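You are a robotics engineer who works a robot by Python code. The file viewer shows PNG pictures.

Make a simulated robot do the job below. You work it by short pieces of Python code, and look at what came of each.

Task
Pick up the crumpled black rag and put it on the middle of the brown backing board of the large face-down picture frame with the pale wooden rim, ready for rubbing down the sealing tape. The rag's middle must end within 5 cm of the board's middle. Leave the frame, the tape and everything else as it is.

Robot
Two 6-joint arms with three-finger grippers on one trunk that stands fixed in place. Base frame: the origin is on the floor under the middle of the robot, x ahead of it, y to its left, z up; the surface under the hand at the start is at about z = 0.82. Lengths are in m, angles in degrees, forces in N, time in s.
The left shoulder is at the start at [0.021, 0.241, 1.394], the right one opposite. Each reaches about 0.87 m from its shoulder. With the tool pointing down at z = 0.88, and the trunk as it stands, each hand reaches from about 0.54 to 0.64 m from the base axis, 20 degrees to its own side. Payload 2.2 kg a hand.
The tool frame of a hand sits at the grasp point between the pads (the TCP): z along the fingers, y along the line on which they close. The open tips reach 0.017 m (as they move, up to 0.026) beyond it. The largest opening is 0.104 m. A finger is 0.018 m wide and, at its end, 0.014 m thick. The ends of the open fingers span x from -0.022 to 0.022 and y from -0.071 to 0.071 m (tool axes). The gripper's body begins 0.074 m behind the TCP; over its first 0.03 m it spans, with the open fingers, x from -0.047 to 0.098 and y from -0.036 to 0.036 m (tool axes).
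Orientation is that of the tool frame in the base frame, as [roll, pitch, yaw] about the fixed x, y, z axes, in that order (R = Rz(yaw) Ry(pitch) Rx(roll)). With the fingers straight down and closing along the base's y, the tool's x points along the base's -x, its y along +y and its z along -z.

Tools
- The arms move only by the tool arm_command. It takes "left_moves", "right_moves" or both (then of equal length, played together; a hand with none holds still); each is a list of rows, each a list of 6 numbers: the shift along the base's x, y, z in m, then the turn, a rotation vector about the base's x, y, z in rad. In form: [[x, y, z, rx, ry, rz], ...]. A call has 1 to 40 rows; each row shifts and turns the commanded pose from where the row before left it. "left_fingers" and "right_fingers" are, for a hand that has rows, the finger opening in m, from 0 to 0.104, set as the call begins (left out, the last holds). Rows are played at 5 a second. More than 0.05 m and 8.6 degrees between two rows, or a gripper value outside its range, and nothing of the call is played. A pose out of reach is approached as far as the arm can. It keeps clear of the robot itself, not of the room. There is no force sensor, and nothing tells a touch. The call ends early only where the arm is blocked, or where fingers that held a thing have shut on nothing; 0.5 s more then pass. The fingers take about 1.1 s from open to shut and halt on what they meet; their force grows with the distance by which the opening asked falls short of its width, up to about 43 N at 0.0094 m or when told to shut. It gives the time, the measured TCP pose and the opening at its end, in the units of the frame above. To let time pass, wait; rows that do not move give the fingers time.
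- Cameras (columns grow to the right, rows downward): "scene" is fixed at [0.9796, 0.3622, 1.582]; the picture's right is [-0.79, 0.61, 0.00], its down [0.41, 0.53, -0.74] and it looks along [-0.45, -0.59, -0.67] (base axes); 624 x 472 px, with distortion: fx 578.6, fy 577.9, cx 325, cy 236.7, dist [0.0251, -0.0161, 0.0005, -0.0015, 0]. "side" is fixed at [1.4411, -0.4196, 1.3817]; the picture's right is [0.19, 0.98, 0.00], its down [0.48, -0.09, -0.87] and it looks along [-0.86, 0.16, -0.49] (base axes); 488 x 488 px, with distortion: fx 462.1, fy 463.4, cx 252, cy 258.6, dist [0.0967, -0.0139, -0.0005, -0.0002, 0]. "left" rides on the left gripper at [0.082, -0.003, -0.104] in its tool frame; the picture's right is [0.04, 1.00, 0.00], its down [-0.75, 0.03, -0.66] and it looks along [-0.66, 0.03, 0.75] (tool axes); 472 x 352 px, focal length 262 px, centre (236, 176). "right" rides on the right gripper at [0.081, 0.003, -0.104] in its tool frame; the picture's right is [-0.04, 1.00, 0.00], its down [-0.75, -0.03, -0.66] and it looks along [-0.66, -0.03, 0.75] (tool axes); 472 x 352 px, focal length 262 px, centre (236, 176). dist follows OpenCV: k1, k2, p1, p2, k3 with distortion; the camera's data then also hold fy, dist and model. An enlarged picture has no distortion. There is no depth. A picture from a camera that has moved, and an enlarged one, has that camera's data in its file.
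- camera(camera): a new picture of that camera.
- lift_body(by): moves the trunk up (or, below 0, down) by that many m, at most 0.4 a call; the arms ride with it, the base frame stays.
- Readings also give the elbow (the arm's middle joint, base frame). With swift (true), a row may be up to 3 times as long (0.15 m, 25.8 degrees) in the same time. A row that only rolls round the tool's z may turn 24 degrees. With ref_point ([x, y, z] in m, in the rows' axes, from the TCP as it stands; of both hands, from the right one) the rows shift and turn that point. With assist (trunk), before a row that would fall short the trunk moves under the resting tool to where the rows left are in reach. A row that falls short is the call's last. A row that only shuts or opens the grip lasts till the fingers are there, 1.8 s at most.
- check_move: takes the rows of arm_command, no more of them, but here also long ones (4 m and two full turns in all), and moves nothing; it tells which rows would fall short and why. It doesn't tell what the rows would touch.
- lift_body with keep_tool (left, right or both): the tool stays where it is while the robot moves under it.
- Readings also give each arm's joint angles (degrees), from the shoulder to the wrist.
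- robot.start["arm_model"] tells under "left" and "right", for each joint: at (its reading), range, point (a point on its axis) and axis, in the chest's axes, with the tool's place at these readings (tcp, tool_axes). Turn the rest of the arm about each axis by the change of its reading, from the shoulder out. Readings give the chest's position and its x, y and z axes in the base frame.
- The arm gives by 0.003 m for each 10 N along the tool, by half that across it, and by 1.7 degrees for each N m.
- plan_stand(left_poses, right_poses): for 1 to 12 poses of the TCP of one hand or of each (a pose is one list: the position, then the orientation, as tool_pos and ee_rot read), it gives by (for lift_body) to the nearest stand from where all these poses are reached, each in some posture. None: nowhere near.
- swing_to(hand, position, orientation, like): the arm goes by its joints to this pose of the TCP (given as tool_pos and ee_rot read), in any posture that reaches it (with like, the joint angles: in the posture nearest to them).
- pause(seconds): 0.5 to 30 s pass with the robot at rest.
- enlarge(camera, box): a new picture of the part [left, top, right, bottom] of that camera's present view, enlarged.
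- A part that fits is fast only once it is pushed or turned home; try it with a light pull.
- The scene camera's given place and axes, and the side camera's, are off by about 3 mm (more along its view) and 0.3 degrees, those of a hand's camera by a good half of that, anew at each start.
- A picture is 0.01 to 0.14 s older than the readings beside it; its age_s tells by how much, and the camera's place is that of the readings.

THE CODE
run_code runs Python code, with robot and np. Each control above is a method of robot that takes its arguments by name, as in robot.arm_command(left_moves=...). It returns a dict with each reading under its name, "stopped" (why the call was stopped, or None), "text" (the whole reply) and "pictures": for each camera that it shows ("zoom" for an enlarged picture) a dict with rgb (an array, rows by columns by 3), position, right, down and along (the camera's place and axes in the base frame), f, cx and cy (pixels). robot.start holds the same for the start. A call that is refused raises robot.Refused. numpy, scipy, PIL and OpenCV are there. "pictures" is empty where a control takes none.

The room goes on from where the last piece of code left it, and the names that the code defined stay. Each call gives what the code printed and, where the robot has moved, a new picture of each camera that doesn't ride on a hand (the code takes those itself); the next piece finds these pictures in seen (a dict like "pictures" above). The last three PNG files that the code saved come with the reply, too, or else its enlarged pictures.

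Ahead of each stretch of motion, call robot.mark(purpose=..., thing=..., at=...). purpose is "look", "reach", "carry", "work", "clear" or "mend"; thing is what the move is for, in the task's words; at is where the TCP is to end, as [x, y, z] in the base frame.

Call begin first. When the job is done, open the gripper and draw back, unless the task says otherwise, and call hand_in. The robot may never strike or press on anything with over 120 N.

Request:
begin()

```text
The code runs in /workdir/runs/start0.
time_s: 0.0
left_tool_pos: [0.501, 0.2403, 0.9189]
left_ee_rot: [180.0, -0.1, 180.0]
left_opening: 0.1037
left_joint angles: [23.7, 0.0, 0.0, 79.2, 0.0, -102.6, 0.0]
left_elbow: [0.1868, 0.2416, 1.0904]
right_tool_pos: [0.3436, -0.3961, 1.1035]
right_ee_rot: [179.9, 0.0, -179.9]
right_opening: 0.1042
right_joint angles: [-33.7, 126.5, 0.0, 123.6, 98.8, -42.4, 41.1]
right_elbow: [0.1628, -0.5156, 1.5453]
trunk travel left (down, up): [-0.586, 0.156]
chest position: [0.0016, 0.0003, 1.393]
chest axes: [[1.0, 0.0, -0.006], [0.0, 1.0, 0.0001], [0.006, -0.0001, 1.0]]
at 0 s; pictures: scene, side
```

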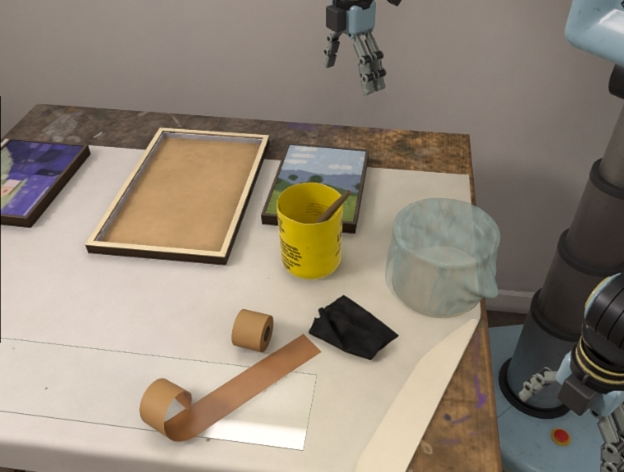

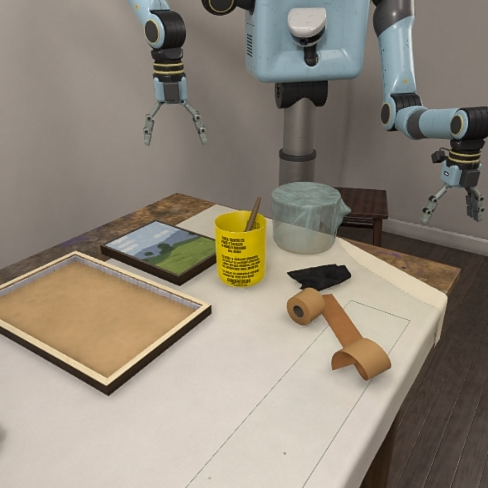

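```python
import cv2
from PIL import Image
print(robot.start.keys())
print(robot.start['arm_model'])
for k,p in robot.start['pictures'].items():
    print(k,{a:(b if a!='rgb' else b.shape) for a,b in p.items()})
z1=robot.enlarge(camera='scene',box=[280,260,430,380])
z2=robot.enlarge(camera='side',box=[270,230,370,330])
z3=robot.enlarge(camera='scene',box=[70,100,300,290])
for z in (z1,z2,z3):
    p=z['pictures']['zoom'];print({a:(b if a!='rgb' else b.shape) for a,b in p.items()})
```

```text
dict_keys(['stopped', 'text', 'time_s', 'left_tool_pos', 'left_ee_rot', 'left_opening', 'left_joint angles', 'left_elbow', 'right_tool_pos', 'right_ee_rot', 'right_opening', 'right_joint angles', 'right_elbow', 'trunk travel left (down, up)', 'chest position', 'chest axes', 'pictures', 'arm_model'])
{'left': {'at': [23.73, 0.01, 0.0, 79.24, 0.01, -102.65, 0.01], 'range': [[-66.0, 170.0], [-23.0, 147.0], [0.0, 0.0], [2.0, 144.0], [-164.0, 164.0], [-115.0, 115.0], [-172.0, 172.0]], 'point': [[0.0195, 0.1704, 0.0002], [0.0195, 0.2413, 0.0002], [0.061, 0.2414, -0.094], [0.1856, 0.2414, -0.3017], [0.2912, 0.2414, -0.3085], [0.5011, 0.2414, -0.2601], [0.5014, 0.2414, -0.3151]], 'axis': [[0.0, -1.0, 0.0001], [0.9153, 0.0, 0.4027], [0.0, 0.0, 0.0], [0.0001, -1.0, -0.0001], [-0.9744, -0.0001, -0.2248], [0.0, -1.0, 0.0002], [-0.006, 0.0002, 1.0]], 'slides': [False, False, False, False, False, False, False], 'tcp': [0.5024, 0.2414, -0.4723], 'tool_axes': [[-1.0, -0.0003, -0.006], [-0.0003, 1.0, -0.0002], [0.006, -0.0002, -1.0]]}, 'right': {'at': [-33.66, 126.51, 0.0, 123.57, 98.79, -42.37, 41.11], 'range': [[-66.0, 170.0], [-23.0, 147.0], [0.0, 0.0], [2.0, 144.0], [-164.0, 164.0], [-115.0, 115.0], [-172.0, 172.0]], 'point': [[0.0195, -0.1701, 0.0003], [0.0195, -0.241, 0.0003], [0.0535, -0.3238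, 0.0513], [0.158, -0.5169, 0.1535], [0.2322, -0.4922, 0.0821], [0.3424, -0.3965, -0.0763], [0.3427, -0.3964, -0.1313]], 'axis': [[0.0, -1.0, 0.0001], [-0.8325, 0.0001, 0.554], [0.0, 0.0, 0.0], [0.4453, 0.5951, 0.669], [0.5114, 0.4443, -0.7356], [0.6583, -0.7528, 0.003], [0.0056, 0.0009, -1.0]], 'slides': [False, False, False, False, False, False, False], 'tcp': [0.3435, -0.3963, -0.2885], 'tool_axes': [[-1.0, -0.0011, -0.0056], [-0.0011, 1.0, 0.0009], [0.0056, 0.0009, -1.0]]}}
scene {'position': array([0.9796, 0.3622, 1.582 ]), 'right': array([-0.7942,  0.6076,  0.    ]), 'down': array([ 0.4061,  0.5309, -0.7438]), 'along': array([-0.452 , -0.5907, -0.6684]), 'f': 578.6, 'cx': 325.0, 'cy': 236.7, 'fy': 577.9, 'dist': array([ 0.0251, -0.0161,  0.0005, -0.0015,  0.    ]), 'model': 'radial', 'age_s': 0.11, 'rgb': (472, 624, 3)}
right {'position': array([ 0.2634, -0.3939,  1.2063]), 'right': array([0.039 , 0.9992, 0.0018]), 'down': array([ 0.7538, -0.0305,  0.6564]), 'along': array([ 0.6559, -0.0242, -0.7544]), 'f': 261.6, 'cx': 236.0, 'cy': 176.0, 'age_s': 0.09, 'rgb': (352, 472, 3)}
left {'position': array([0.4188, 0.2388, 1.0219]), 'right': array([-3.940e-02,  9.992e-01,  1.000e-04]), 'down': array([0.7548, 0.0298, 0.6552]), 'along': array([ 0.6547,  0.0259, -0.7555]), 'f': 261.6, 'cx': 236.0, 'cy': 176.0, 'age_s': 0.113, 'rgb': (352, 472, 3)}
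side {'position': array([ 1.4411, -0.4196,  1.3817]), 'right': array([0.1859, 0.9826, 0.    ]), 'down': array([ 0.4785, -0.0905, -0.8734]), 'along': array([-0.8582,  0.1624, -0.487 ]), 'f': 462.1, 'cx': 252.0, 'cy': 258.6, 'fy': 463.4, 'dist': array([ 0.0967, -0.0139, -0.0005, -0.0002,  0.    ]), 'model': 'radial', 'age_s': 0.111, 'rgb': (488, 488, 3)}
{'position': array([0.9796, 0.3622, 1.582 ]), 'right': array([-0.7942,  0.6076,  0.    ]), 'down': array([ 0.4061,  0.5309, -0.7438]), 'along': array([-0.452 , -0.5907, -0.6684]), 'f': 2273.7, 'cx': 194.1, 'cy': -91.8, 'age_s': 0.11, 'rgb': (471, 624, 3)}
{'position': array([ 1.4411, -0.4196,  1.3817]), 'right': array([0.1859, 0.9826, 0.    ]), 'down': array([ 0.4785, -0.0905, -0.8734]), 'along': array([-0.8582,  0.1624, -0.487 ]), 'f': 2264.8, 'cx': -87.6, 'cy': 139.6, 'age_s': 0.111, 'rgb': (488, 488, 3)}
{'position': array([0.9796, 0.3622, 1.582 ]), 'right': array([-0.7942,  0.6076,  0.    ]), 'down': array([ 0.4061,  0.5309, -0.7438]), 'along': array([-0.452 , -0.5907, -0.6684]), 'f': 1434.6, 'cx': 656.9, 'cy': 339.0, 'age_s': 0.11, 'rgb': (471, 624, 3)}
at 0 s; pictures: 002_zoom.png, 003_zoom.png, 004_zoom.png
```

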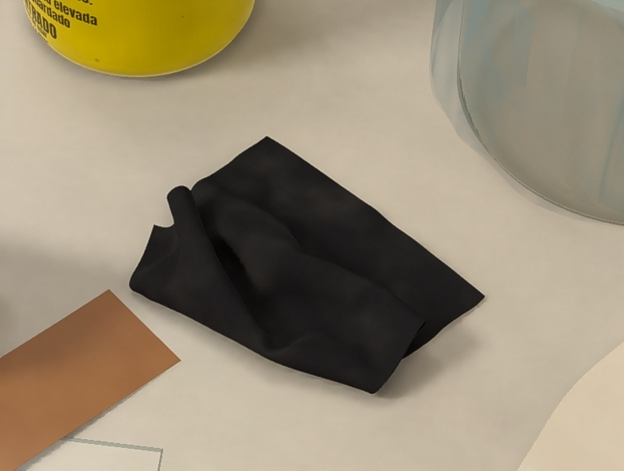

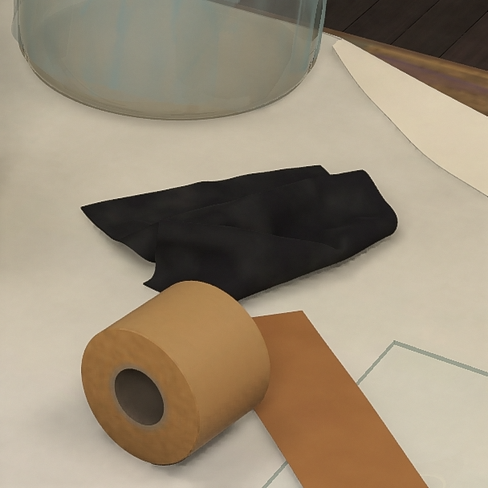

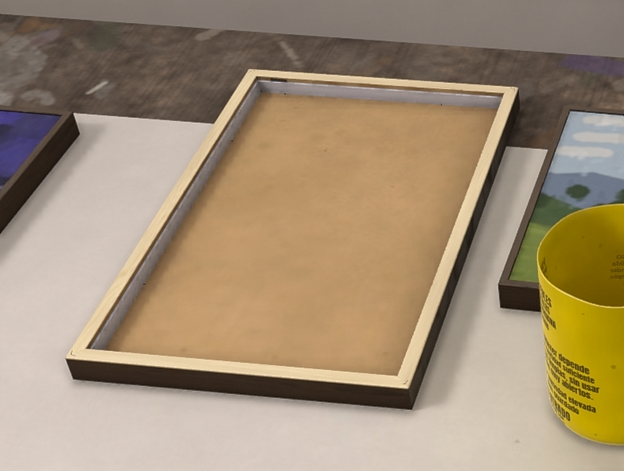

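```python
Z1,Z2,Z3=[z['pictures']['zoom'] for z in (z1,z2,z3)]
z4=robot.enlarge(camera='side',box=[0,200,240,440]);Z4=z4['pictures']['zoom']
S=robot.start['pictures']
Image.fromarray(S['left']['rgb']).save('l.png');Image.fromarray(S['right']['rgb']).save('r.png');Image.fromarray(Z4['rgb']).save('z4.png')
def ray(p,u,v):
    if 'dist' in p:
        K=np.array([[p['f'],0,p['cx']],[0,p.get('fy',p['f']),p['cy']],[0,0,1]])
        x,y=cv2.undistortPoints(np.array([[[u,v]]],float),K,np.array(p['dist']))[0,0]
    else:
        x,y=(u-p['cx'])/p['f'],(v-p['cy'])/p['f']
    d=np.array(p['along'])+x*np.array(p['right'])+y*np.array(p['down'])
    return np.array(p['position']),d/np.linalg.norm(d)
def onz(p,u,v,z):
    o,d=ray(p,u,v);return o+d*(z-o[2])/d[2]
def tri(*obs):
    A=np.zeros((3,3));b=np.zeros(3);rs=[]
    for p,u,v in obs:
        o,d=ray(p,u,v);M=np.eye(3)-np.outer(d,d);A+=M;b+=M@o;rs.append((o,M))
    x=np.linalg.solve(A,b)
    return x.round(4),[round(float(np.linalg.norm(M@(x-o))),4) for o,M in rs]
def proj(p,X):
    d=np.array(X)-p['position'];z=d@p['along'];x=d@p['right']/z;y=d@p['down']/z
    if 'dist' in p:
        k1,k2,p1,p2,k3=p['dist'];r2=x*x+y*y;s=1+k1*r2+k2*r2*r2
        x,y=x*s+2*p1*x*y+p2*(r2+2*x*x),y*s+p1*(r2+2*y*y)+2*p2*x*y
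    return np.array([p['cx']+p['f']*x,p['cy']+p.get('fy',p['f'])*y])
print('rag corner',tri((Z1,267,137),(Z2,81,207)))
print('rag corner2',tri((Z1,485,296),(Z2,321,165)))
print('tape corner',tri((Z1,180,360),(Z2,302,311)))
print('glass corner',tri((Z1,163,449),(Z2,394,343)))
```

```text
rag corner (array([ 0.5344, -0.1659,  0.8224]), [0.001, 0.001])
rag corner2 (array([ 0.5191, -0.0394,  0.8239]), [0.0013, 0.0013])
tape corner (array([ 0.6399, -0.0916,  0.8223]), [0.0015, 0.0015])
glass corner (array([ 0.6717, -0.0609,  0.8228]), [0.0018, 0.0018])
at 0 s; pictures: l.png, r.png, z4.png
```

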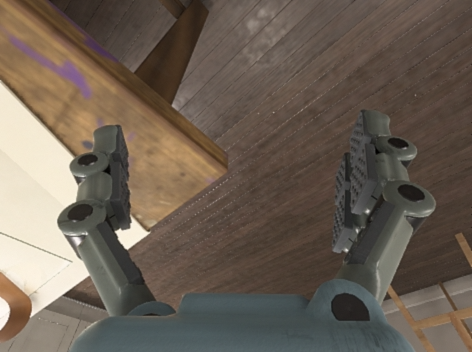

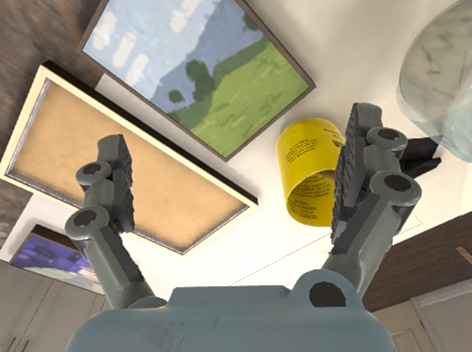

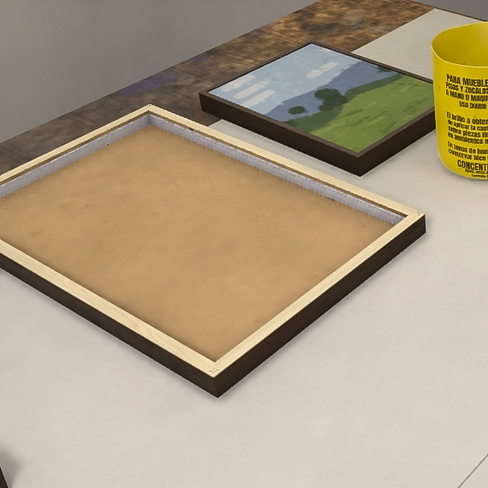

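```python
A=tri((Z3,518,88),(Z4,151,105));B=tri((Z3,408,388),(Z4,425,212));C=tri((Z3,66,357),(Z4,214,376))
print(A,B,C)
zt=np.mean([A[0][2],B[0][2],C[0][2]]);D=onz(Z3,250,70,zt);print(D,(A[0]+C[0])/2,(B[0]+D)/2)
print('board corner',tri((Z3,495,110),(Z4,151,124)))
print('frame bottom',tri((Z3,412,409),(Z4,426,232)),tri((Z3,73,379),(Z4,217,397)))
for n,(u,v) in dict(a=(267,137),b=(485,296),c=(376,393),d=(131,288),e=(153,226),f=(180,187),g=(424,322),h=(270,350)).items():
    print(n,[ (onz(Z1,u,v,z).round(3),proj(Z2,onz(Z1,u,v,z)).round()) for z in (0.825,0.835,0.845)])
z5=robot.enlarge(camera='scene',box=[260,160,510,350]);Z5=z5['pictures']['zoom']
z6=robot.enlarge(camera='side',box=[200,160,370,330]);Z6=z6['pictures']['zoom']
def br(im,g=0.5): return (255*(im/255.)**g).astype(np.uint8)
zz=robot.enlarge(camera='scene',box=[302,288,406,366])['pictures']['zoom'];zs=robot.enlarge(camera='side',box=[278,240,360,322])['pictures']['zoom']
def st(im): return np.clip(im.astype(float)*4,0,255).astype(np.uint8)
a=st(zz['rgb']);b=st(zs['rgb'])[:a.shape[0]]
Image.fromarray(np.hstack([a,b])).save('rag.png')
Image.fromarray(Z5['rgb']).save('z5.png');Image.fromarray(Z6['rgb']).save('z6.png')
```

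```text
(array([ 0.368 , -0.6558,  0.8413]), [0.0023, 0.0023]) (array([ 0.6614, -0.3568,  0.845 ]), [0.001, 0.001]) (array([ 0.8504, -0.545 ,  0.8426]), [0.0022, 0.0022])
[ 0.55640156 -0.84301992  0.84296667] [ 0.6092  -0.6004   0.84195] [ 0.60890078 -0.59990996  0.84398333]
board corner (array([ 0.3965, -0.6537,  0.8298]), [0.0015, 0.0015])
frame bottom (array([ 0.661 , -0.3572,  0.8214]), [0.0018, 0.0018]) (array([ 0.8509, -0.5457,  0.8201]), [0.0017, 0.0017])
a [(array([ 0.535, -0.165,  0.825]), array([ 82., 201.])), (array([ 0.541, -0.158,  0.835]), array([100., 188.])), (array([ 0.547, -0.151,  0.845]), array([118., 174.]))]
b [(array([ 0.519, -0.04 ,  0.825]), array([318., 161.])), (array([ 0.525, -0.035,  0.835]), array([335., 148.])), (array([ 0.531, -0.029,  0.845]), array([351., 135.]))]
c [(array([ 0.587, -0.03 ,  0.825]), array([387., 229.])), (array([ 0.592, -0.025,  0.835]), array([404., 216.])), (array([ 0.597, -0.02 ,  0.845]), array([421., 202.]))]
d [(array([ 0.634, -0.133,  0.825]), array([206., 305.])), (array([ 0.638, -0.127,  0.835]), array([225., 291.])), (array([ 0.643, -0.12 ,  0.845]), array([244., 276.]))]
e [(array([ 0.606, -0.155,  0.825]), array([143., 278.])), (array([ 0.611, -0.148,  0.835]), array([162., 263.])), (array([ 0.616, -0.141,  0.845]), array([181., 249.]))]
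f [(array([ 0.584, -0.165,  0.825]), array([108., 254.])), (array([ 0.589, -0.158,  0.835]), array([126., 240.])), (array([ 0.594, -0.151,  0.845]), array([145., 226.]))]
g [(array([ 0.548, -0.045,  0.825]), array([328., 191.])), (array([ 0.554, -0.04 ,  0.835]), array([345., 178.])), (array([ 0.559, -0.035,  0.845]), array([362., 165.]))]
h [(array([ 0.607, -0.073,  0.825]), array([316., 261.])), (array([ 0.612, -0.067,  0.835]), array([333., 247.])), (array([ 0.617, -0.061,  0.845]), array([351., 233.]))]
at 0 s; pictures: rag.png, z5.png, z6.png
```

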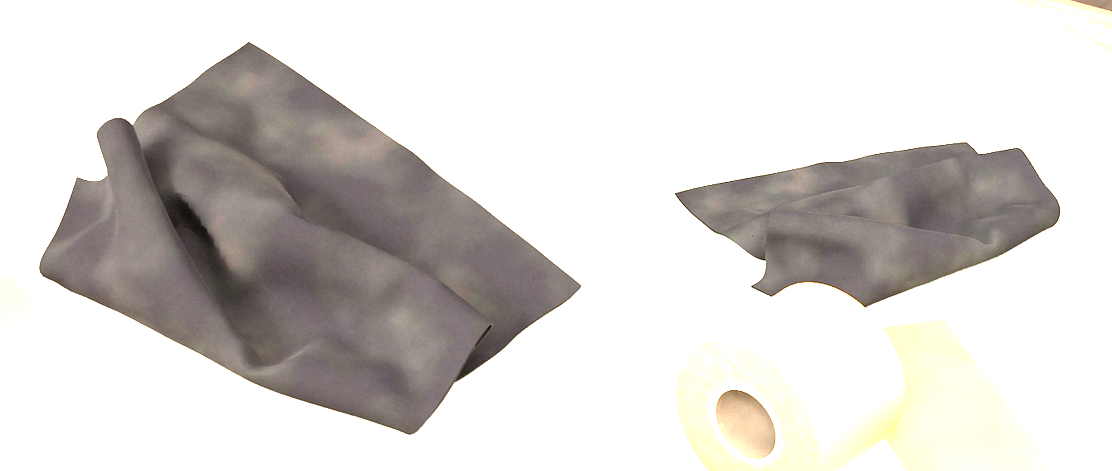

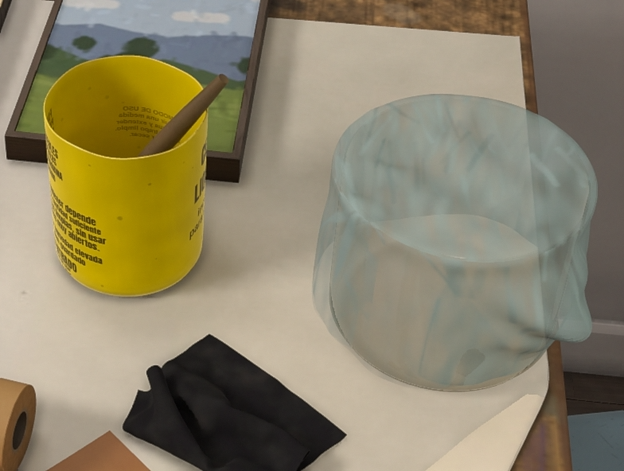

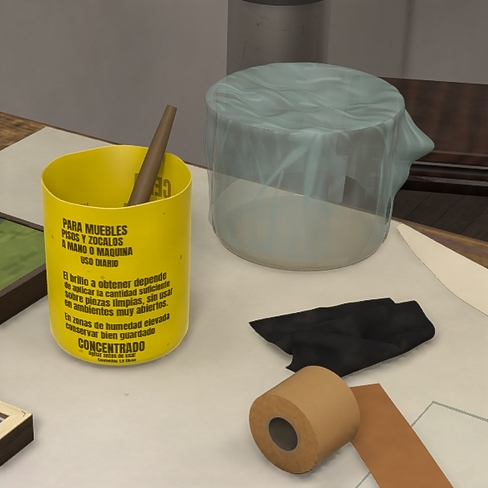

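```python
from scipy.spatial.transform import Rotation as Rot
print('brush tip',tri((Z5,222,76),(Z6,171,107)))
print('rag f',tri((zz,115,119),(zs,770-624,211)),'e',tri((zz,77,178),(zs,752-624,287)),'g',tri((zz,492,324),(zs,1021-624,149)),'c',tri((zz,413,433),(zs,1059-624,210)),'h',tri((zz,255,362),(zs,990-624,243)))
for z in (0.92,0.93,0.94,0.95):
    print(z,'can',onz(Z5,126,106,z).round(3),onz(Z6,116,175,z).round(3),'jug',onz(Z5,464,177,z).round(3),onz(Z6,305,97,z).round(3))
def top(p,z,x0,x1,y0,y1,s):
    xs=np.arange(x1,x0,-s);ys=np.arange(y1,y0,-s)
    X,Y=np.meshgrid(xs,ys,indexing='ij');P=np.stack([X,Y,np.full_like(X,z)],-1)
    uv=proj(p,P.reshape(-1,3)).reshape(2,*X.shape).astype(np.float32)
    im=cv2.remap(p['rgb'],uv[0],uv[1],cv2.INTER_LINEAR);im=br(im,0.6).copy()
    for x in np.arange(np.ceil(x0*20)/20,x1,0.05):
        r=int((x1-x)/s);cv2.line(im,(0,r),(im.shape[1],r),(0,160,255),1);cv2.putText(im,'%.2f'%x,(0,r),0,0.4,(255,0,0))
    for y in np.arange(np.ceil(y0*20)/20,y1,0.05):
        c=int((y1-y)/s);cv2.line(im,(c,0),(c,im.shape[0]),(0,160,255),1);cv2.putText(im,'%.2f'%y,(c,10),0,0.4,(255,0,0))
    return im
Image.fromarray(np.hstack([top(Z1,0.83,0.46,0.70,-0.22,0.02,0.0005),top(Z2,0.83,0.46,0.70,-0.22,0.02,0.0005)])).save('top.png')
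def eul(R): return Rot.from_matrix(R).as_euler('xyz',degrees=True).round(2).tolist()
R0=np.diag([-1.,1,-1])
def Rz(a): return Rot.from_euler('z',a,degrees=True).as_matrix()
def tilt(az,t): # fingers lean toward azimuth az by t
    a=np.radians(az);return Rot.from_rotvec(np.radians(t)*np.array([np.sin(a),-np.cos(a),0])).as_matrix()
for yaw in (-75,0,105):
    g=[0.572,-0.095,0.845]+eul(Rz(yaw)@R0)
    print(yaw,'grasp',robot.plan_stand(right_poses=[g])['text'])
    for t in (0,10,20,30):
        q=[0.609,-0.6,0.86]+eul(tilt(-31,t)@Rz(yaw-45)@R0)
        print('  ',t,robot.plan_stand(right_poses=[q])['text'],'|',robot.plan_stand(right_poses=[g,q])['text'])
```

```text
brush tip (array([ 0.4831, -0.2221,  0.995 ]), [0.0014, 0.0014])
rag f (array([ 0.5981, -0.1471,  0.85  ]), [0.0012, 0.0012]) e (array([ 0.6058, -0.155 ,  0.8226]), [0.0015, 0.0015]) g (array([ 0.5589, -0.0339,  0.8429]), [0.0019, 0.0019]) c (array([ 0.5905, -0.0279,  0.8313]), [0.0001, 0.0001]) h (array([ 0.6134, -0.066 ,  0.8366]), [0.0019, 0.0019])
0.92 can [ 0.497 -0.314  0.92 ] [ 0.442 -0.259  0.92 ] jug [ 0.357 -0.106  0.92 ] [ 0.3   -0.054  0.92 ]
0.93 can [ 0.505 -0.303  0.93 ] [ 0.463 -0.262  0.93 ] jug [ 0.366 -0.099  0.93 ] [ 0.324 -0.062  0.93 ]
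0.94 can [ 0.512 -0.293  0.94 ] [ 0.485 -0.266  0.94 ] jug [ 0.376 -0.092  0.94 ] [ 0.349 -0.07   0.94 ]
0.95 can [ 0.519 -0.283  0.95 ] [ 0.507 -0.269  0.95 ] jug [ 0.385 -0.085  0.95 ] [ 0.374 -0.077  0.95 ]
-75 grasp by: None
   0 by: None | by: None
   10 by: -0.4 | by: None
   20 by: -0.4 | by: None
   30 by: -0.4 | by: None
0 grasp by: None
   0 by: None | by: None
   10 by: -0.4 | by: None
   20 by: -0.4 | by: None
   30 by: -0.4 | by: None
105 grasp by: None
   0 by: None | by: None
   10 by: -0.4 | by: None
   20 by: -0.4 | by: None
   30 by: -0.4 | by: None
at 0 s; pictures: scene, side, top.png
```

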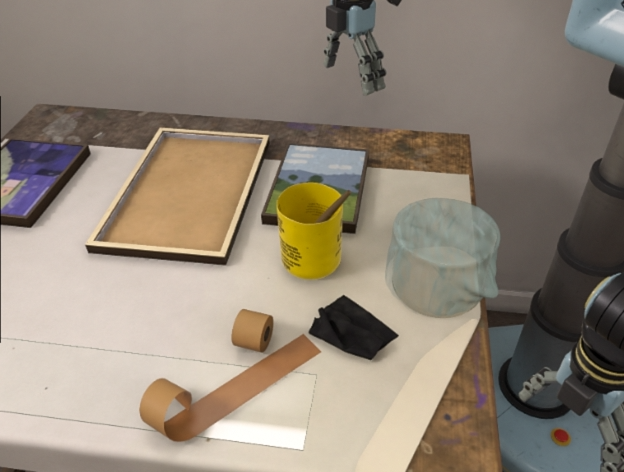

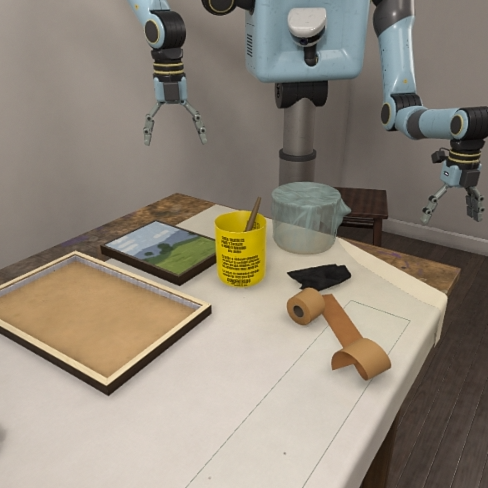

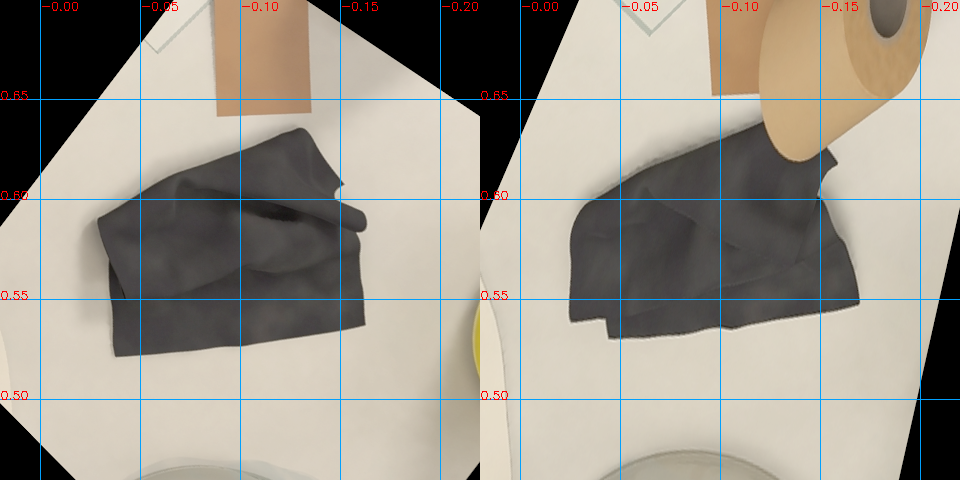

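```python
from scipy.optimize import least_squares
M=robot.start['arm_model']['right'];CP=np.array(robot.start['chest position']);CA=np.array(robot.start['chest axes']).T
at=np.array(M['at']);rng=np.array(M['range']);idx=[0,1,3,4,5,6]
def fk(q,dz=0,allp=False):
    R=np.eye(3);t=np.zeros(3);pts=[]
    for i in range(7):
        p=np.array(M['point'][i]);pts.append(CA@(R@p+t)+CP+[0,0,dz])
        if i==2: continue
        a=np.array(M['axis'][i]);a/=np.linalg.norm(a)
        Ri=Rot.from_rotvec(a*np.radians(q[i]-at[i])).as_matrix()
        t=t+R@(p-Ri@p);R=R@Ri
    P=CA@(R@np.array(M['tcp'])+t)+CP+[0,0,dz];RR=CA@R@np.array(M['tool_axes']).T
    return (P,RR,np.array(pts)) if allp else (P,RR)
def ik(P,R,dz=0,q0=None):
    q0=at if q0 is None else np.array(q0,float)
    def f(x):
        q=np.zeros(7);q[idx]=x;p,r=fk(q,dz)
        return np.r_[(p-P),0.2*Rot.from_matrix(r@R.T).as_rotvec()]
    s=least_squares(f,np.clip(q0[idx],rng[idx,0]+.1,rng[idx,1]-.1),bounds=(rng[idx,0],rng[idx,1]),x_scale=50,max_nfev=60)
    q=np.zeros(7);q[idx]=s.x;return q.round(1),round(float(np.linalg.norm(s.fun)),4)
print(fk(at,0,True))
G=np.array([0.572,-0.095,0.845])
for dz in (0,-0.1,-0.2,-0.3):
  for t in (0,10,20):
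    for q0 in (at,[30,0,0,60,0,-90,0]):
        print(dz,t,'g',ik(G,tilt(15,t)@Rz(-75)@R0,dz,q0),'p',ik(np.array([.609,-.6,.86]),tilt(-31,t+15)@Rz(-90)@R0,dz,q0))
P0=np.array(robot.start['right_tool_pos'])
print(robot.check_move(right_moves=[list(G+[0,0,0.25]-P0)+[0,0,-1.3],[0,0,-0.25,0,0,0]])['text'])
```

```text
(array([ 0.343369  , -0.39597115,  1.10239937]), array([[-1.00003360e+00, -1.09460000e-03, -4.00000000e-04],
       [-1.09944000e-03,  9.99999910e-01,  1.00000000e-03],
       [ 3.99890000e-04,  1.00660000e-03, -1.00003351e+00]]), array([[ 0.0211018 , -0.16980003,  1.39316599],
       [ 0.0211018 , -0.24070003,  1.3931589 ],
       [ 0.0554078 , -0.32350513,  1.44394662],
       [ 0.160521  , -0.51661535,  1.54550031],
       [ 0.2342926 , -0.49190821,  1.47365758],
       [ 0.3435422 , -0.39619237,  1.31460595],
       [ 0.3435122 , -0.39608687,  1.25960416]]))
0 0 g (array([-66. , 147. ,   0. , 109.5,  96.3,  21.6, 127.8]), 0.3075) p (array([-66. , 135. ,   0. ,  81.7, 111. ,  -7.2, 111.1]), 0.1837)
0 0 g (array([ 50.1, -12.9,   0. ,  18. ,  -8.9, -68.7,  88.1]), 0.0) p (array([ 51.8,  27.3,   0. ,  10.5,  17.3, -44.8,  61. ]), 0.0413)
0 10 g (array([-66. , 147. ,   0. , 110.6, 104.5,  24.3, 117.2]), 0.298) p (array([-66. , 134.3,   0. ,  83.4,  58. ,  -6.1, 162.9]), 0.1794)
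0 10 g (array([ 34.4, -13.4,   0. ,  45.8, -10.2, -70.9,  84.2]), 0.0) p (array([ 50.1,  26.9,   0. ,  10.5,  17.6, -36.6,  61.4]), 0.0229)
0 20 g (array([-66. , 147. ,   0. , 111.6, 110.3,  27.4, 109.1]), 0.2909) p (array([ 47.8,  26.2,   0. ,  10.5,  17.5, -26.7,  62.3]), 0.008)
0 20 g (array([ 26. , -13.6,   0. ,  57.8,  -9.4, -64.5,  81.4]), 0.0) p (array([ 47.8,  26.2,   0. ,  10.5,  17.5, -26.7,  62.3]), 0.008)
-0.1 0 g (array([-63.6, 147. ,   0. , 109.7,  91.3,  24.5, 133.7]), 0.2698) p (array([-66. , 138.9,   0. ,  74.9, 138.7, -12.9,  86.7]), 0.107)
-0.1 0 g (array([ 40.6, -15.2,   0. ,  53.6, -11.6, -94.8,  84. ]), 0.0) p (array([ 61.3,  29.5,   0. ,  10.5,  14. , -58.7,  60.1]), 0.0083)
-0.1 10 g (array([-64.7, 147. ,   0. , 110.6, 101.1,  28.4, 120.7]), 0.2573) p (array([-66. , 138.3,   0. ,  77.5, 103.6,  -7.2, 120.8]), 0.0991)
-0.1 10 g (array([ 32.3, -16. ,   0. ,  67. , -12.2, -89.9,  81.4]), 0.0) p (array([ 44.9,  30.6,   0. ,  36.6,  18. , -60.9,  66.8]), 0.0)
-0.1 20 g (array([-66. , 147. ,   0. , 111.2, 107.7,  33.2, 111. ]), 0.2467) p (array([ 34.5,  31.4,   0. ,  50.1,  17.5, -54.6,  73.1]), 0.0)
-0.1 20 g (array([ 25.2, -16.5,   0. ,  76.6, -11.5, -82.3,  79. ]), 0.0) p (array([ 34.5,  31.4,   0. ,  50.1,  17.5, -54.6,  73.1]), 0.0)
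-0.2 0 g (array([-51.9, 147. ,   0. , 114.8,  81. ,  19.5, 147.4]), 0.2469) p (array([-66. , 142.6,   0. ,  63.5, 155.3, -26.6,  72.6]), 0.0438)
-0.2 0 g (array([  43.5,  -17. ,    0. ,   66.4,  -13.1, -110.4,   82.2]), 0.0) p (array([ 56.9,  32.4,   0. ,  35.8,  16. , -81.4,  64.1]), 0.0)
-0.2 10 g (array([-52.8, 147. ,   0. , 116.2,  97.1,  22.6, 127.9]), 0.2329) p (array([ 44.4,  34.4,   0. ,  54.1,  19.8, -77.9,  70.1]), 0.0)
-0.2 10 g (array([  36.4,  -18.1,    0. ,   78.2,  -14.1, -105. ,   79.7]), 0.0) p (array([ 44.4,  34.4,   0. ,  54.1,  19.8, -77.9,  70.1]), 0.0)
-0.2 20 g (array([-54.1, 147. ,   0. , 117.3, 107.8,  27.5, 114. ]), 0.2206) p (array([ 35.3,  36.1,   0. ,  65.1,  20. , -70.3,  75.7]), 0.0)
-0.2 20 g (array([ 29.8, -19.1,   0. ,  87.5, -13.9, -97.6,  77.4]), 0.0) p (array([ 35.3,  36.1,   0. ,  65.1,  20. , -70.3,  75.7]), 0.0)
-0.3 0 g (array([-39.7, 147. ,   0. , 118.3,  60.6,  16.8, 172. ]), 0.2339) p (array([-66. , 145.6,   0. ,  46.9, 163.4, -48.2,  65.6]), 0.0035)
-0.3 0 g (array([  49.5,  -19.2,    0. ,   70.6,  -16.4, -115. ,   81.4]), 0.0335) p (array([ 62.3,  34. ,   0. ,  44.1,  14.7, -94.6,  64.5]), 0.0)
-0.3 10 g (array([-40.3, 147. ,   0. , 120. ,  82.9,  17.4, 146.5]), 0.2187) p (array([-59.6, 143.4,   0. ,  60.6, 150.6, -31.8,  75.5]), 0.0)
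-0.3 10 g (array([  43.4,  -20.1,    0. ,   83.8,  -16.7, -115. ,   78.7]), 0.0115) p (array([ 51.1,  36.6,   0. ,  60.6,  19.5, -90.7,  70. ]), 0.0)
-0.3 20 g (array([-41.3, 147. ,   0. , 121.6, 101.9,  21.1, 124.2]), 0.2049) p (array([-55.3, 140.9,   0. ,  71.9, 121.4, -18.1, 101.8]), 0.0)
-0.3 20 g (array([  38.4,  -20.7,    0. ,   92.8,  -15.6, -111.3,   76.8]), 0.0) p (array([ 42. ,  39.1,   0. ,  71.9,  21.4, -83.3,  75.4]), 0.0)
right hand would fall short: row 1, 2 (row 1: joint 2 at its end (1 is at the shoulder); short by 0.326 m and 64.0 degrees; another posture of the arm reaches the last pose; with assist the robot looks for a place from which the rows are in reach)
at 0 s; pictures: scene, side
```

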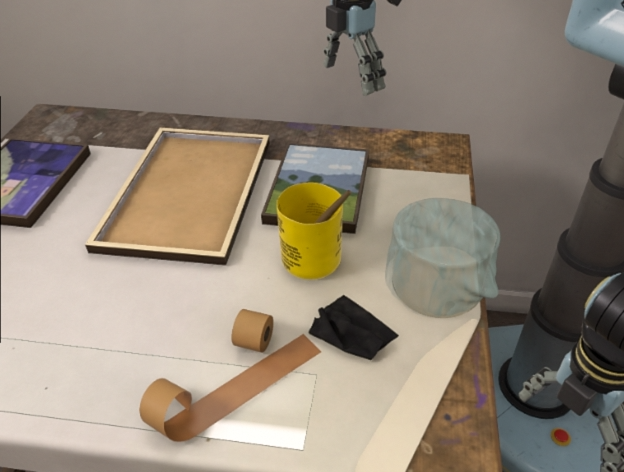

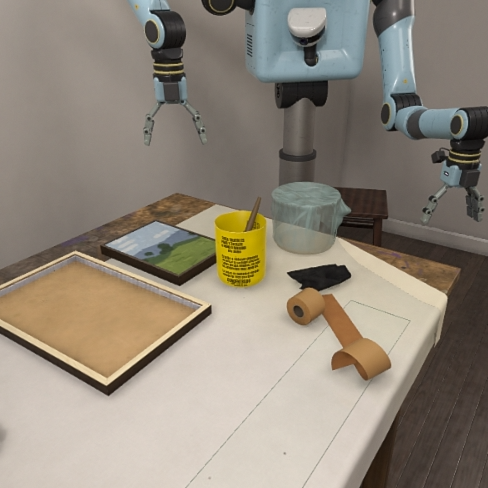

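```python
L=S['left']
print('table corner',onz(L,228,160,0.82),onz(L,30,0,0.82),onz(L,150,230,0.82))
Rg=Rz(-77)@R0
for z,t in ((1.03,5),(1.06,10),(1.09,15)):
    P=np.array([0.578,-0.09,z]);R=tilt(13,t)@Rg
    q,e=ik(P,R,0,[30,0,0,60,0,-90,60]);print(z,t,q,e)
    for s in np.linspace(0,1,11):
        p,r,pts=fk(at+(q-at)*s,0,True);print('   ',round(s,1),p.round(3),'tool z',r[:,2].round(2),'elbow',pts[3].round(2),'wrist',pts[5].round(2))
for dz in (-0.06,-0.07):
  print('g',ik(np.array([.578,-.09,.849]),Rg,dz,[30,0,0,60,0,-90,60]))
  for t in (20,25,30,35):
    for yaw in (-77,-120,-31):
        print(dz,t,yaw,ik(np.array([.609,-.6,.87]),tilt(-31,t)@Rz(yaw)@R0,dz,[40,25,0,50,10,-60,60]))
```

```text
table corner [0.57353869 0.23715572 0.82      ] [0.44882369 0.10700307 0.82      ] [0.68683246 0.1423128  0.82      ]
1.03 5 [  40.3  -17.6    0.    69.   -13.6 -104.8   83.8] 0.0
    0.0 [ 0.343 -0.396  1.102] tool z [-0.  0. -1.] elbow [ 0.16 -0.52  1.55] wrist [ 0.34 -0.4   1.31]
    0.1 [ 0.386 -0.449  1.113] tool z [ 0.18 -0.02 -0.98] elbow [ 0.11 -0.56  1.5 ] wrist [ 0.35 -0.45  1.32]
    0.2 [ 0.414 -0.501  1.113] tool z [ 0.31 -0.06 -0.95] elbow [ 0.06 -0.58  1.43] wrist [ 0.35 -0.49  1.31]
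    0.3 [ 0.433 -0.542  1.098] tool z [ 0.39 -0.12 -0.91] elbow [ 0.04 -0.58  1.35] wrist [ 0.35 -0.52  1.29]
    0.4 [ 0.448 -0.561  1.066] tool z [ 0.42 -0.16 -0.89] elbow [ 0.04 -0.56  1.27] wrist [ 0.36 -0.53  1.26]
    0.5 [ 0.466 -0.552  1.024] tool z [ 0.41 -0.17 -0.9 ] elbow [ 0.06 -0.52  1.2 ] wrist [ 0.38 -0.52  1.21]
    0.6 [ 0.491 -0.509  0.983] tool z [ 0.36 -0.15 -0.92] elbow [ 0.1  -0.46  1.14] wrist [ 0.41 -0.48  1.18]
    0.7 [ 0.521 -0.434  0.954] tool z [ 0.3  -0.1  -0.95] elbow [ 0.14 -0.39  1.11] wrist [ 0.46 -0.41  1.16]
    0.8 [ 0.552 -0.332  0.949] tool z [ 0.22 -0.04 -0.97] elbow [ 0.19 -0.31  1.1 ] wrist [ 0.51 -0.32  1.16]
    0.9 [ 0.574 -0.213  0.975] tool z [ 0.15  0.01 -0.99] elbow [ 0.23 -0.22  1.12] wrist [ 0.54 -0.22  1.18]
    1.0 [ 0.578 -0.089  1.03 ] tool z [ 0.08  0.02 -1.  ] elbow [ 0.25 -0.14  1.16] wrist [ 0.56 -0.09  1.24]
1.06 10 [  38.5  -18.7    0.    77.2  -14.8 -106.1   82.1] 0.0
    0.0 [ 0.343 -0.396  1.102] tool z [-0.  0. -1.] elbow [ 0.16 -0.52  1.55] wrist [ 0.34 -0.4   1.31]
    0.1 [ 0.381 -0.444  1.111] tool z [ 0.17 -0.01 -0.99] elbow [ 0.11 -0.56  1.49] wrist [ 0.35 -0.44  1.32]
    0.2 [ 0.408 -0.49   1.11 ] tool z [ 0.3  -0.05 -0.95] elbow [ 0.06 -0.58  1.43] wrist [ 0.34 -0.48  1.31]
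    0.3 [ 0.428 -0.524  1.094] tool z [ 0.39 -0.09 -0.92] elbow [ 0.04 -0.58  1.35] wrist [ 0.35 -0.5   1.29]
    0.4 [ 0.446 -0.539  1.066] tool z [ 0.43 -0.13 -0.89] elbow [ 0.04 -0.56  1.26] wrist [ 0.35 -0.51  1.26]
    0.5 [ 0.466 -0.528  1.031] tool z [ 0.43 -0.15 -0.89] elbow [ 0.06 -0.52  1.19] wrist [ 0.38 -0.5   1.22]
    0.6 [ 0.493 -0.487  0.997] tool z [ 0.4  -0.14 -0.91] elbow [ 0.09 -0.46  1.14] wrist [ 0.41 -0.46  1.19]
    0.7 [ 0.524 -0.416  0.975] tool z [ 0.35 -0.1  -0.93] elbow [ 0.14 -0.39  1.1 ] wrist [ 0.45 -0.4   1.17]
    0.8 [ 0.554 -0.32   0.975] tool z [ 0.29 -0.04 -0.96] elbow [ 0.18 -0.3   1.1 ] wrist [ 0.49 -0.31  1.18]
    0.9 [ 0.575 -0.208  1.003] tool z [ 0.23  0.01 -0.97] elbow [ 0.22 -0.22  1.12] wrist [ 0.53 -0.21  1.21]
    1.0 [ 0.578 -0.09   1.06 ] tool z [ 0.17  0.04 -0.98] elbow [ 0.25 -0.13  1.16] wrist [ 0.54 -0.1   1.27]
1.09 15 [  37.4  -19.9    0.    84.1  -15.7 -106.7   80.5] 0.0
    0.0 [ 0.343 -0.396  1.102] tool z [-0.  0. -1.] elbow [ 0.16 -0.52  1.55] wrist [ 0.34 -0.4   1.31]
    0.1 [ 0.377 -0.44   1.109] tool z [ 0.16 -0.01 -0.99] elbow [ 0.11 -0.56  1.49] wrist [ 0.34 -0.44  1.32]
    0.2 [ 0.403 -0.48   1.107] tool z [ 0.3  -0.03 -0.95] elbow [ 0.06 -0.58  1.42] wrist [ 0.34 -0.47  1.31]
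    0.3 [ 0.424 -0.508  1.093] tool z [ 0.39 -0.07 -0.92] elbow [ 0.04 -0.58  1.34] wrist [ 0.34 -0.49  1.29]
    0.4 [ 0.445 -0.519  1.068] tool z [ 0.44 -0.11 -0.89] elbow [ 0.04 -0.56  1.26] wrist [ 0.35 -0.5   1.26]
    0.5 [ 0.468 -0.506  1.038] tool z [ 0.46 -0.13 -0.88] elbow [ 0.06 -0.52  1.19] wrist [ 0.37 -0.48  1.23]
    0.6 [ 0.496 -0.466  1.011] tool z [ 0.44 -0.12 -0.89] elbow [ 0.09 -0.46  1.13] wrist [ 0.4  -0.44  1.2 ]
    0.7 [ 0.527 -0.398  0.995] tool z [ 0.41 -0.09 -0.91] elbow [ 0.14 -0.38  1.1 ] wrist [ 0.44 -0.38  1.19]
    0.8 [ 0.557 -0.308  1.001] tool z [ 0.36 -0.04 -0.93] elbow [ 0.18 -0.3   1.09] wrist [ 0.48 -0.3   1.2 ]
    0.9 [ 0.577 -0.202  1.032] tool z [ 0.3   0.02 -0.95] elbow [ 0.22 -0.21  1.11] wrist [ 0.51 -0.21  1.23]
    1.0 [ 0.578 -0.09   1.09 ] tool z [ 0.25  0.06 -0.97] elbow [ 0.24 -0.12  1.15] wrist [ 0.52 -0.1   1.3 ]
g (array([ 43.4, -14.6,   0. ,  42.2, -10.6, -86.3,  87.8]), 0.0)
-0.06 20 -77 (array([ 57.7,  28.8,   0. ,  10.5,  15.3, -50.8,  47.4]), 0.006)
-0.06 20 -120 (array([ 57.6,  28.8,   0. ,  10.5,  15.3, -50.8,  90.4]), 0.006)
-0.06 20 -31 (array([ 57.7,  28.8,   0. ,  10.5,  15.3, -50.8,   1.4]), 0.006)
-0.06 25 -77 (array([ 48.8,  29.1,   0. ,  24.9,  17.1, -52.9,  51.1]), 0.0)
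-0.06 25 -120 (array([ 48.7,  29.1,   0. ,  25. ,  17.1, -53. ,  94.1]), 0.0)
-0.06 25 -31 (array([ 48.8,  29.1,   0. ,  24.9,  17.1, -52.9,   5.1]), 0.0)
-0.06 30 -77 (array([ 41.2,  29.6,   0. ,  36.2,  17.6, -52. ,  55.1]), 0.0)
-0.06 30 -120 (array([ 41.2,  29.6,   0. ,  36.2,  17.6, -52. ,  98.1]), 0.0)
-0.06 30 -31 (array([ 41.2,  29.6,   0. ,  36.2,  17.6, -52. ,   9.1]), 0.0)
-0.06 35 -77 (array([ 36.1,  29.8,   0. ,  42.8,  16.8, -48.7,  58.5]), 0.0)
-0.06 35 -120 (array([ 36.1,  29.8,   0. ,  42.8,  16.8, -48.7, 101.5]), 0.0)
-0.06 35 -31 (array([ 36.1,  29.8,   0. ,  42.8,  16.8, -48.7,  12.5]), 0.0)
g (array([ 43. , -14.8,   0. ,  44.8, -10.8, -88.4,  87.5]), 0.0)
-0.07 20 -77 (array([ 58.6,  29. ,   0. ,  10.5,  15. , -52.3,  47.3]), 0.0029)
-0.07 20 -120 (array([ 58.6,  29. ,   0. ,  10.5,  15. , -52.3,  90.3]), 0.0029)
-0.07 20 -31 (array([ 58.6,  29. ,   0. ,  10.5,  15. , -52.3,   1.3]), 0.0029)
-0.07 25 -77 (array([ 47. ,  29.6,   0. ,  29.7,  17.4, -56.1,  52.2]), 0.0)
-0.07 25 -120 (array([ 46.9,  29.6,   0. ,  29.8,  17.5, -56.1,  95.2]), 0.0)
-0.07 25 -31 (array([ 47. ,  29.6,   0. ,  29.7,  17.4, -56.1,   6.2]), 0.0)
-0.07 30 -77 (array([ 40.3,  30.1,   0. ,  39.3,  17.8, -54.3,  55.9]), 0.0)
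-0.07 30 -120 (array([ 40.3,  30.1,   0. ,  39.3,  17.8, -54.3,  98.9]), 0.0)
-0.07 30 -31 (array([ 40.3,  30.1,   0. ,  39.3,  17.8, -54.3,   9.9]), 0.0)
-0.07 35 -77 (array([ 35.4,  30.4,   0. ,  45.5,  17. , -50.8,  59.1]), 0.0)
-0.07 35 -120 (array([ 35.4,  30.4,   0. ,  45.5,  17. , -50.8, 102.1]), 0.0)
-0.07 35 -31 (array([ 35.4,  30.4,   0. ,  45.5,  17. , -50.8,  13.1]), 0.0)
at 0 s; pictures: none, as the robot has not moved
```

```python
gp=np.array([[x,y,z] for x in(-.022,.022) for y in(-.071,.071) for z in(.02,-.03)]+[[x,y,z] for x in(-.047,0,.05,.11) for y in(-.045,0,.045) for z in(-.074,-.12)])
tip=np.array([.483,-.222,.995])
obs=np.array([tip]+[[.52+.055*np.cos(a),-.275+.055*np.sin(a),.957] for a in np.linspace(0,6.28,24)]+[[.39+.08*np.cos(a),-.082+.08*np.sin(a),.957] for a in np.linspace(0,6.28,24)])
def clear(p,r):
    W=p+gp@r.T;return np.linalg.norm(W[:,None]-obs[None],axis=2).min(),W[:,2].min()
for P,t in (([.60,-.11,1.12],20),([.62,-.12,1.14],25),([.62,-.16,1.14],25),([.62,-.2,1.14],22),([.62,-.2,1.12],22),([.61,-.14,1.15],30),([.62,-.15,1.16],25)):
    R=tilt(13,t)@Rg;q,e=ik(np.array(P),R,0,[30,0,0,60,0,-90,60])
    pr=[fk(at+(q-at)*s) for s in np.linspace(0,1,41)]
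    print(P,t,q,e,'min z',round(min(p[2] for p,r in pr),3),np.min([clear(p,r) for p,r in pr],0).round(3))
    print('   ',robot.check_move(right_moves=[list(np.array(P)-P0)+list(Rot.from_matrix(R@R0.T).as_rotvec())])['text'])
```

```text
[0.6, -0.11, 1.12] 20 [  40.   -16.7    0.    85.6  -11.7 -105.8   80.3] 0.0 min z 1.024 [0.027 0.973]
    right hand would fall short: row 1 (row 1: joint 2 at its end (1 is at the shoulder); short by 0.317 m and 65.0 degrees; no clear posture reaches the last pose from here; it does with the tool turned by [-3.0, 15.0, 0.0] degrees about the base axes; with assist the robot looks for a place from which the rows are in reach)
[0.62, -0.12, 1.14] 25 [  41.6  -14.7    0.    85.9   -8.8 -102.7   80.5] 0.0 min z 1.043 [0.042 0.989]
    right hand would fall short: row 1 (row 1: joint 2 at its end (1 is at the shoulder); short by 0.319 m and 65.0 degrees; another posture of the arm reaches the last pose; with assist the robot looks for a place from which the rows are in reach)
[0.62, -0.16, 1.14] 25 [  41.4   -9.     0.    87.6   -3.3 -104.2   79.9] 0.0 min z 1.057 [0.059 1.004]
    right hand would fall short: row 1 (row 1: joint 2 at its end (1 is at the shoulder); short by 0.288 m and 63.0 degrees; another posture of the arm reaches the last pose; with assist the robot looks for a place from which the rows are in reach)
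[0.62, -0.2, 1.14] 22 [  43.1   -3.3    0.    85.9    1.9 -107.1   79.7] 0.0 min z 1.069 [0.076 1.017]
    right hand would fall short: row 1 (row 1: joint 2 at its end (1 is at the shoulder); short by 0.262 m and 61.0 degrees; another posture of the arm reaches the last pose; with assist the robot looks for a place from which the rows are in reach)
[0.62, -0.2, 1.12] 22 [  41.3   -3.3    0.    85.2    1.8 -104.6   79.5] 0.0 min z 1.057 [0.061 1.005]
    right hand would fall short: row 1 (row 1: joint 2 at its end (1 is at the shoulder); short by 0.261 m and 61.0 degrees; another posture of the arm reaches the last pose; with assist the robot looks for a place from which the rows are in reach)
[0.61, -0.14, 1.15] 30 [  37.9  -12.6    0.    94.    -6.2 -102.1   79.2] 0.0 min z 1.059 [0.056 1.002]
    right hand would fall short: row 1 (row 1: joint 2 at its end (1 is at the shoulder); short by 0.291 m and 63.0 degrees; another posture of the arm reaches the last pose; with assist the robot looks for a place from which the rows are in reach)
[0.62, -0.15, 1.16] 25 [  43.4  -10.5    0.    87.8   -4.7 -106.4   80.2] 0.0 min z 1.065 [0.068 1.012]
    right hand would fall short: row 1 (row 1: joint 2 at its end (1 is at the shoulder); short by 0.297 m and 63.0 degrees; another posture of the arm reaches the last pose; with assist the robot looks for a place from which the rows are in reach)
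at 0 s; pictures: scene, side
```

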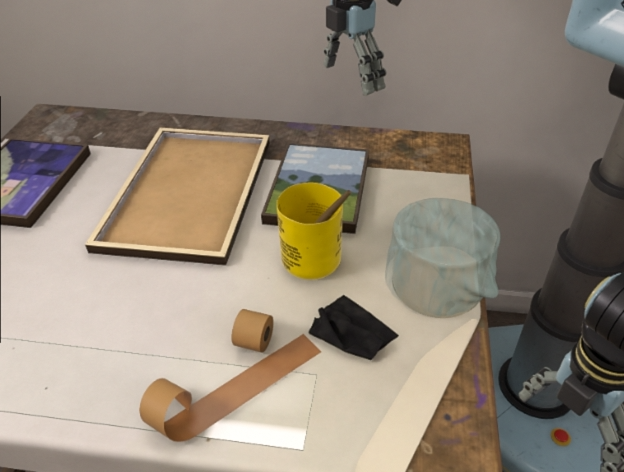

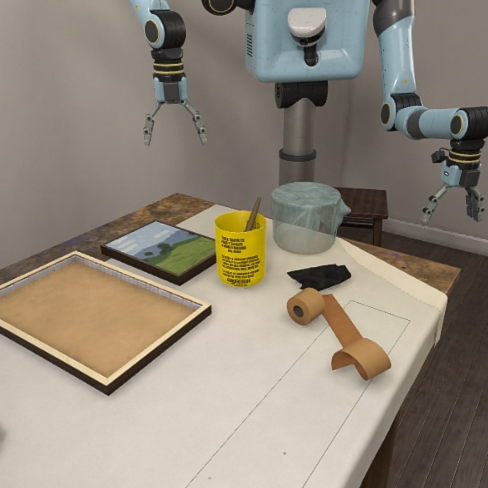

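```python
def show(r):
    print({k:r[k] for k in r if k not in('text','pictures')})
P=np.array([.62,-.16,1.14]);R=tilt(13,25)@Rg;q,e=ik(P,R,0,[30,0,0,60,0,-90,60])
robot.mark(purpose='reach',thing='crumpled black rag',at=[0.578,-0.09,0.849])
r=robot.swing_to(hand='right',position=P.tolist(),orientation=eul(R),like=q.tolist());show(r)
H0=robot.camera(camera='right')['pictures']['right'];Image.fromarray(H0['rgb']).save('h.png')
```

```text
{'stopped': None, 'time_s': 4.8, 'left_tool_pos': [0.5014, 0.2402, 0.9184], 'left_ee_rot': [180.0, -0.1, 180.0], 'left_opening': 0.1037, 'left_joint angles': [23.8, 0.0, 0.0, 79.0, 0.0, -102.5, 0.0], 'left_elbow': [0.1852, 0.2402, 1.091], 'right_tool_pos': [0.6205, -0.16, 1.1384], 'right_ee_rot': [155.1, 0.3, 103.1], 'right_opening': 0.1042, 'right_joint angles': [41.2, -9.2, 0.0, 87.6, -3.7, -104.0, 79.7], 'right_elbow': [0.2655, -0.1879, 1.16], 'trunk travel left (down, up)': [-0.586, 0.156], 'chest position': [0.0016, 0.0005, 1.3935], 'chest axes': [[1.0, 0.0, -0.006], [0.0, 1.0, 0.0], [0.006, 0.0, 1.0]]}
at 5 s; pictures: scene, side, h.png
```

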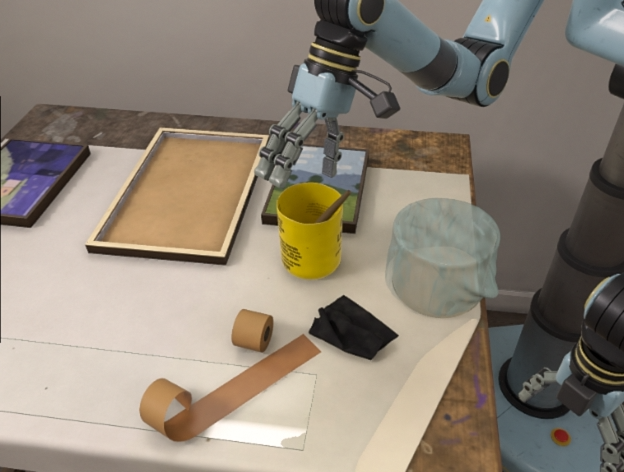

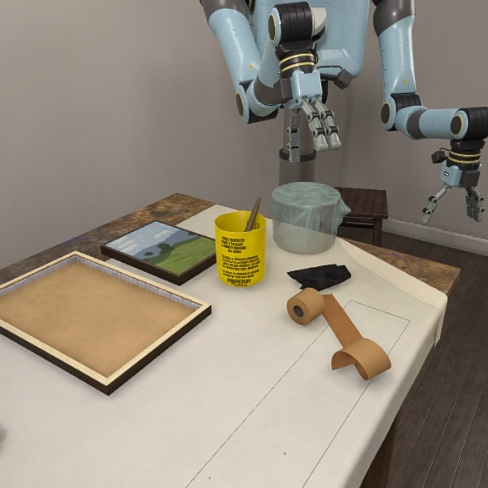

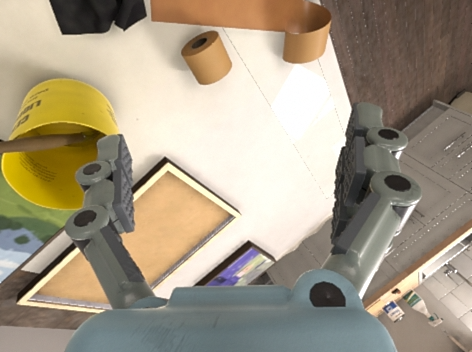

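```python
from scipy.spatial.transform import Slerp
def cur(r): return np.array(r['right_tool_pos']),Rot.from_euler('xyz',r['right_ee_rot'],degrees=True).as_matrix()
def rel(poses):
    return [list(map(float,np.r_[np.array(b[0])-np.array(a[0]),Rot.from_matrix(b[1]@a[1].T).as_rotvec()])) for a,b in zip(poses[:-1],poses[1:])]
c=cur(r)
for ln in (0,5):
  Rg2=tilt(103,ln)@Rg
  for t in (30,40):
    Rp=tilt(-31,t)@Rz(-31)@R0
    print(ln,t,robot.check_move(right_moves=rel([c,([.578,-.095,.94],Rg2),([.578,-.09,.849],Rg2),([.6,-.11,1.0],tilt(13,10)@Rg2),([.68,-.3,1.04],tilt(0,22)@Rz(-55)@R0),([.609,-.6,.95],Rp),([.609,-.6,.865],Rp)]))['text'])
```

```text
0 30 right hand would fall short: row 6 (row 6: the arm is stretched; short by 0.026 m and 0.0 degrees; the last pose is in reach with the trunk moved by -0.15 m; with assist the robot looks for a place from which the rows are in reach)
0 40 every row is in reach
5 30 right hand would fall short: row 2, 6 (row 2: the arm is stretched; short by 0.003 m and 0.0 degrees; the last pose is in reach with the trunk moved by -0.15 m; with assist the robot looks for a place from which the rows are in reach)
5 40 right hand would fall short: row 2 (row 2: the arm is stretched; short by 0.003 m and 0.0 degrees; another posture of the arm reaches the last pose; with assist the robot looks for a place from which the rows are in reach)
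at 5 s; pictures: scene, side
```

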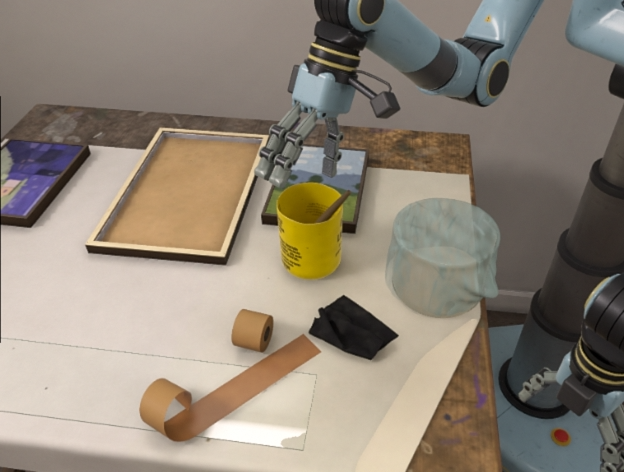

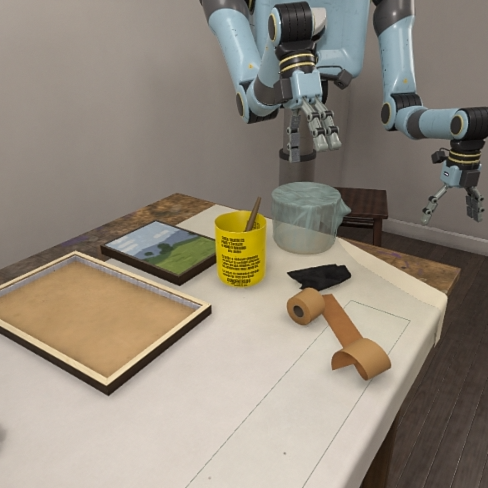

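```python
robot.mark(purpose='reach',thing='crumpled black rag',at=[0.578,-0.09,0.849])
r=robot.lift_body(by=-0.06,keep_tool='left');show(r)
c=cur(r)
for ln in (0,5):
  Rg2=tilt(103,ln)@Rg
  for t in (25,30):
    Rp=tilt(-31,t)@Rz(-31)@R0
    print(ln,t,robot.check_move(right_moves=rel([c,([.578,-.095,.92],Rg2),([.578,-.09,.849],Rg2),([.6,-.11,1.0],tilt(13,10)@Rg2),([.68,-.3,1.04],tilt(0,22)@Rz(-55)@R0),([.609,-.6,.95],Rp),([.609,-.6,.865],Rp)]))['text'])
```

```text
{'stopped': None, 'time_s': 6.5, 'left_tool_pos': [0.501, 0.2401, 0.9194], 'left_ee_rot': [180.0, -0.1, 180.0], 'left_opening': 0.1037, 'left_joint angles': [26.1, 0.0, 0.0, 87.6, 0.0, -112.8, 0.0], 'left_elbow': [0.1982, 0.2402, 1.0361], 'right_tool_pos': [0.6215, -0.1602, 1.0799], 'right_ee_rot': [155.4, 0.0, 102.9], 'right_opening': 0.1042, 'right_joint angles': [41.6, -9.1, 0.0, 88.1, -3.4, -104.6, 79.8], 'right_elbow': [0.2661, -0.1852, 1.0974], 'trunk travel left (down, up)': [-0.526, 0.216], 'chest position': [0.0044, -0.0003, 1.3344], 'chest axes': [[0.9999, 0.0, -0.0144], [0.0, 1.0, -0.0001], [0.0144, 0.0001, 0.9999]]}
0 25 right hand would fall short: row 1, 2, 3 (row 1: the arm would meet the robot's body; short by 0.057 m and 8.0 degrees; another posture of the arm reaches the last pose; with assist the robot looks for a place from which the rows are in reach)
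0 30 right hand would fall short: row 1, 2, 3 (row 1: the arm would meet the robot's body; short by 0.057 m and 8.0 degrees; another posture of the arm reaches the last pose; with assist the robot looks for a place from which the rows are in reach)
5 25 every row is in reach
5 30 every row is in reach
at 6 s; pictures: scene, side
```

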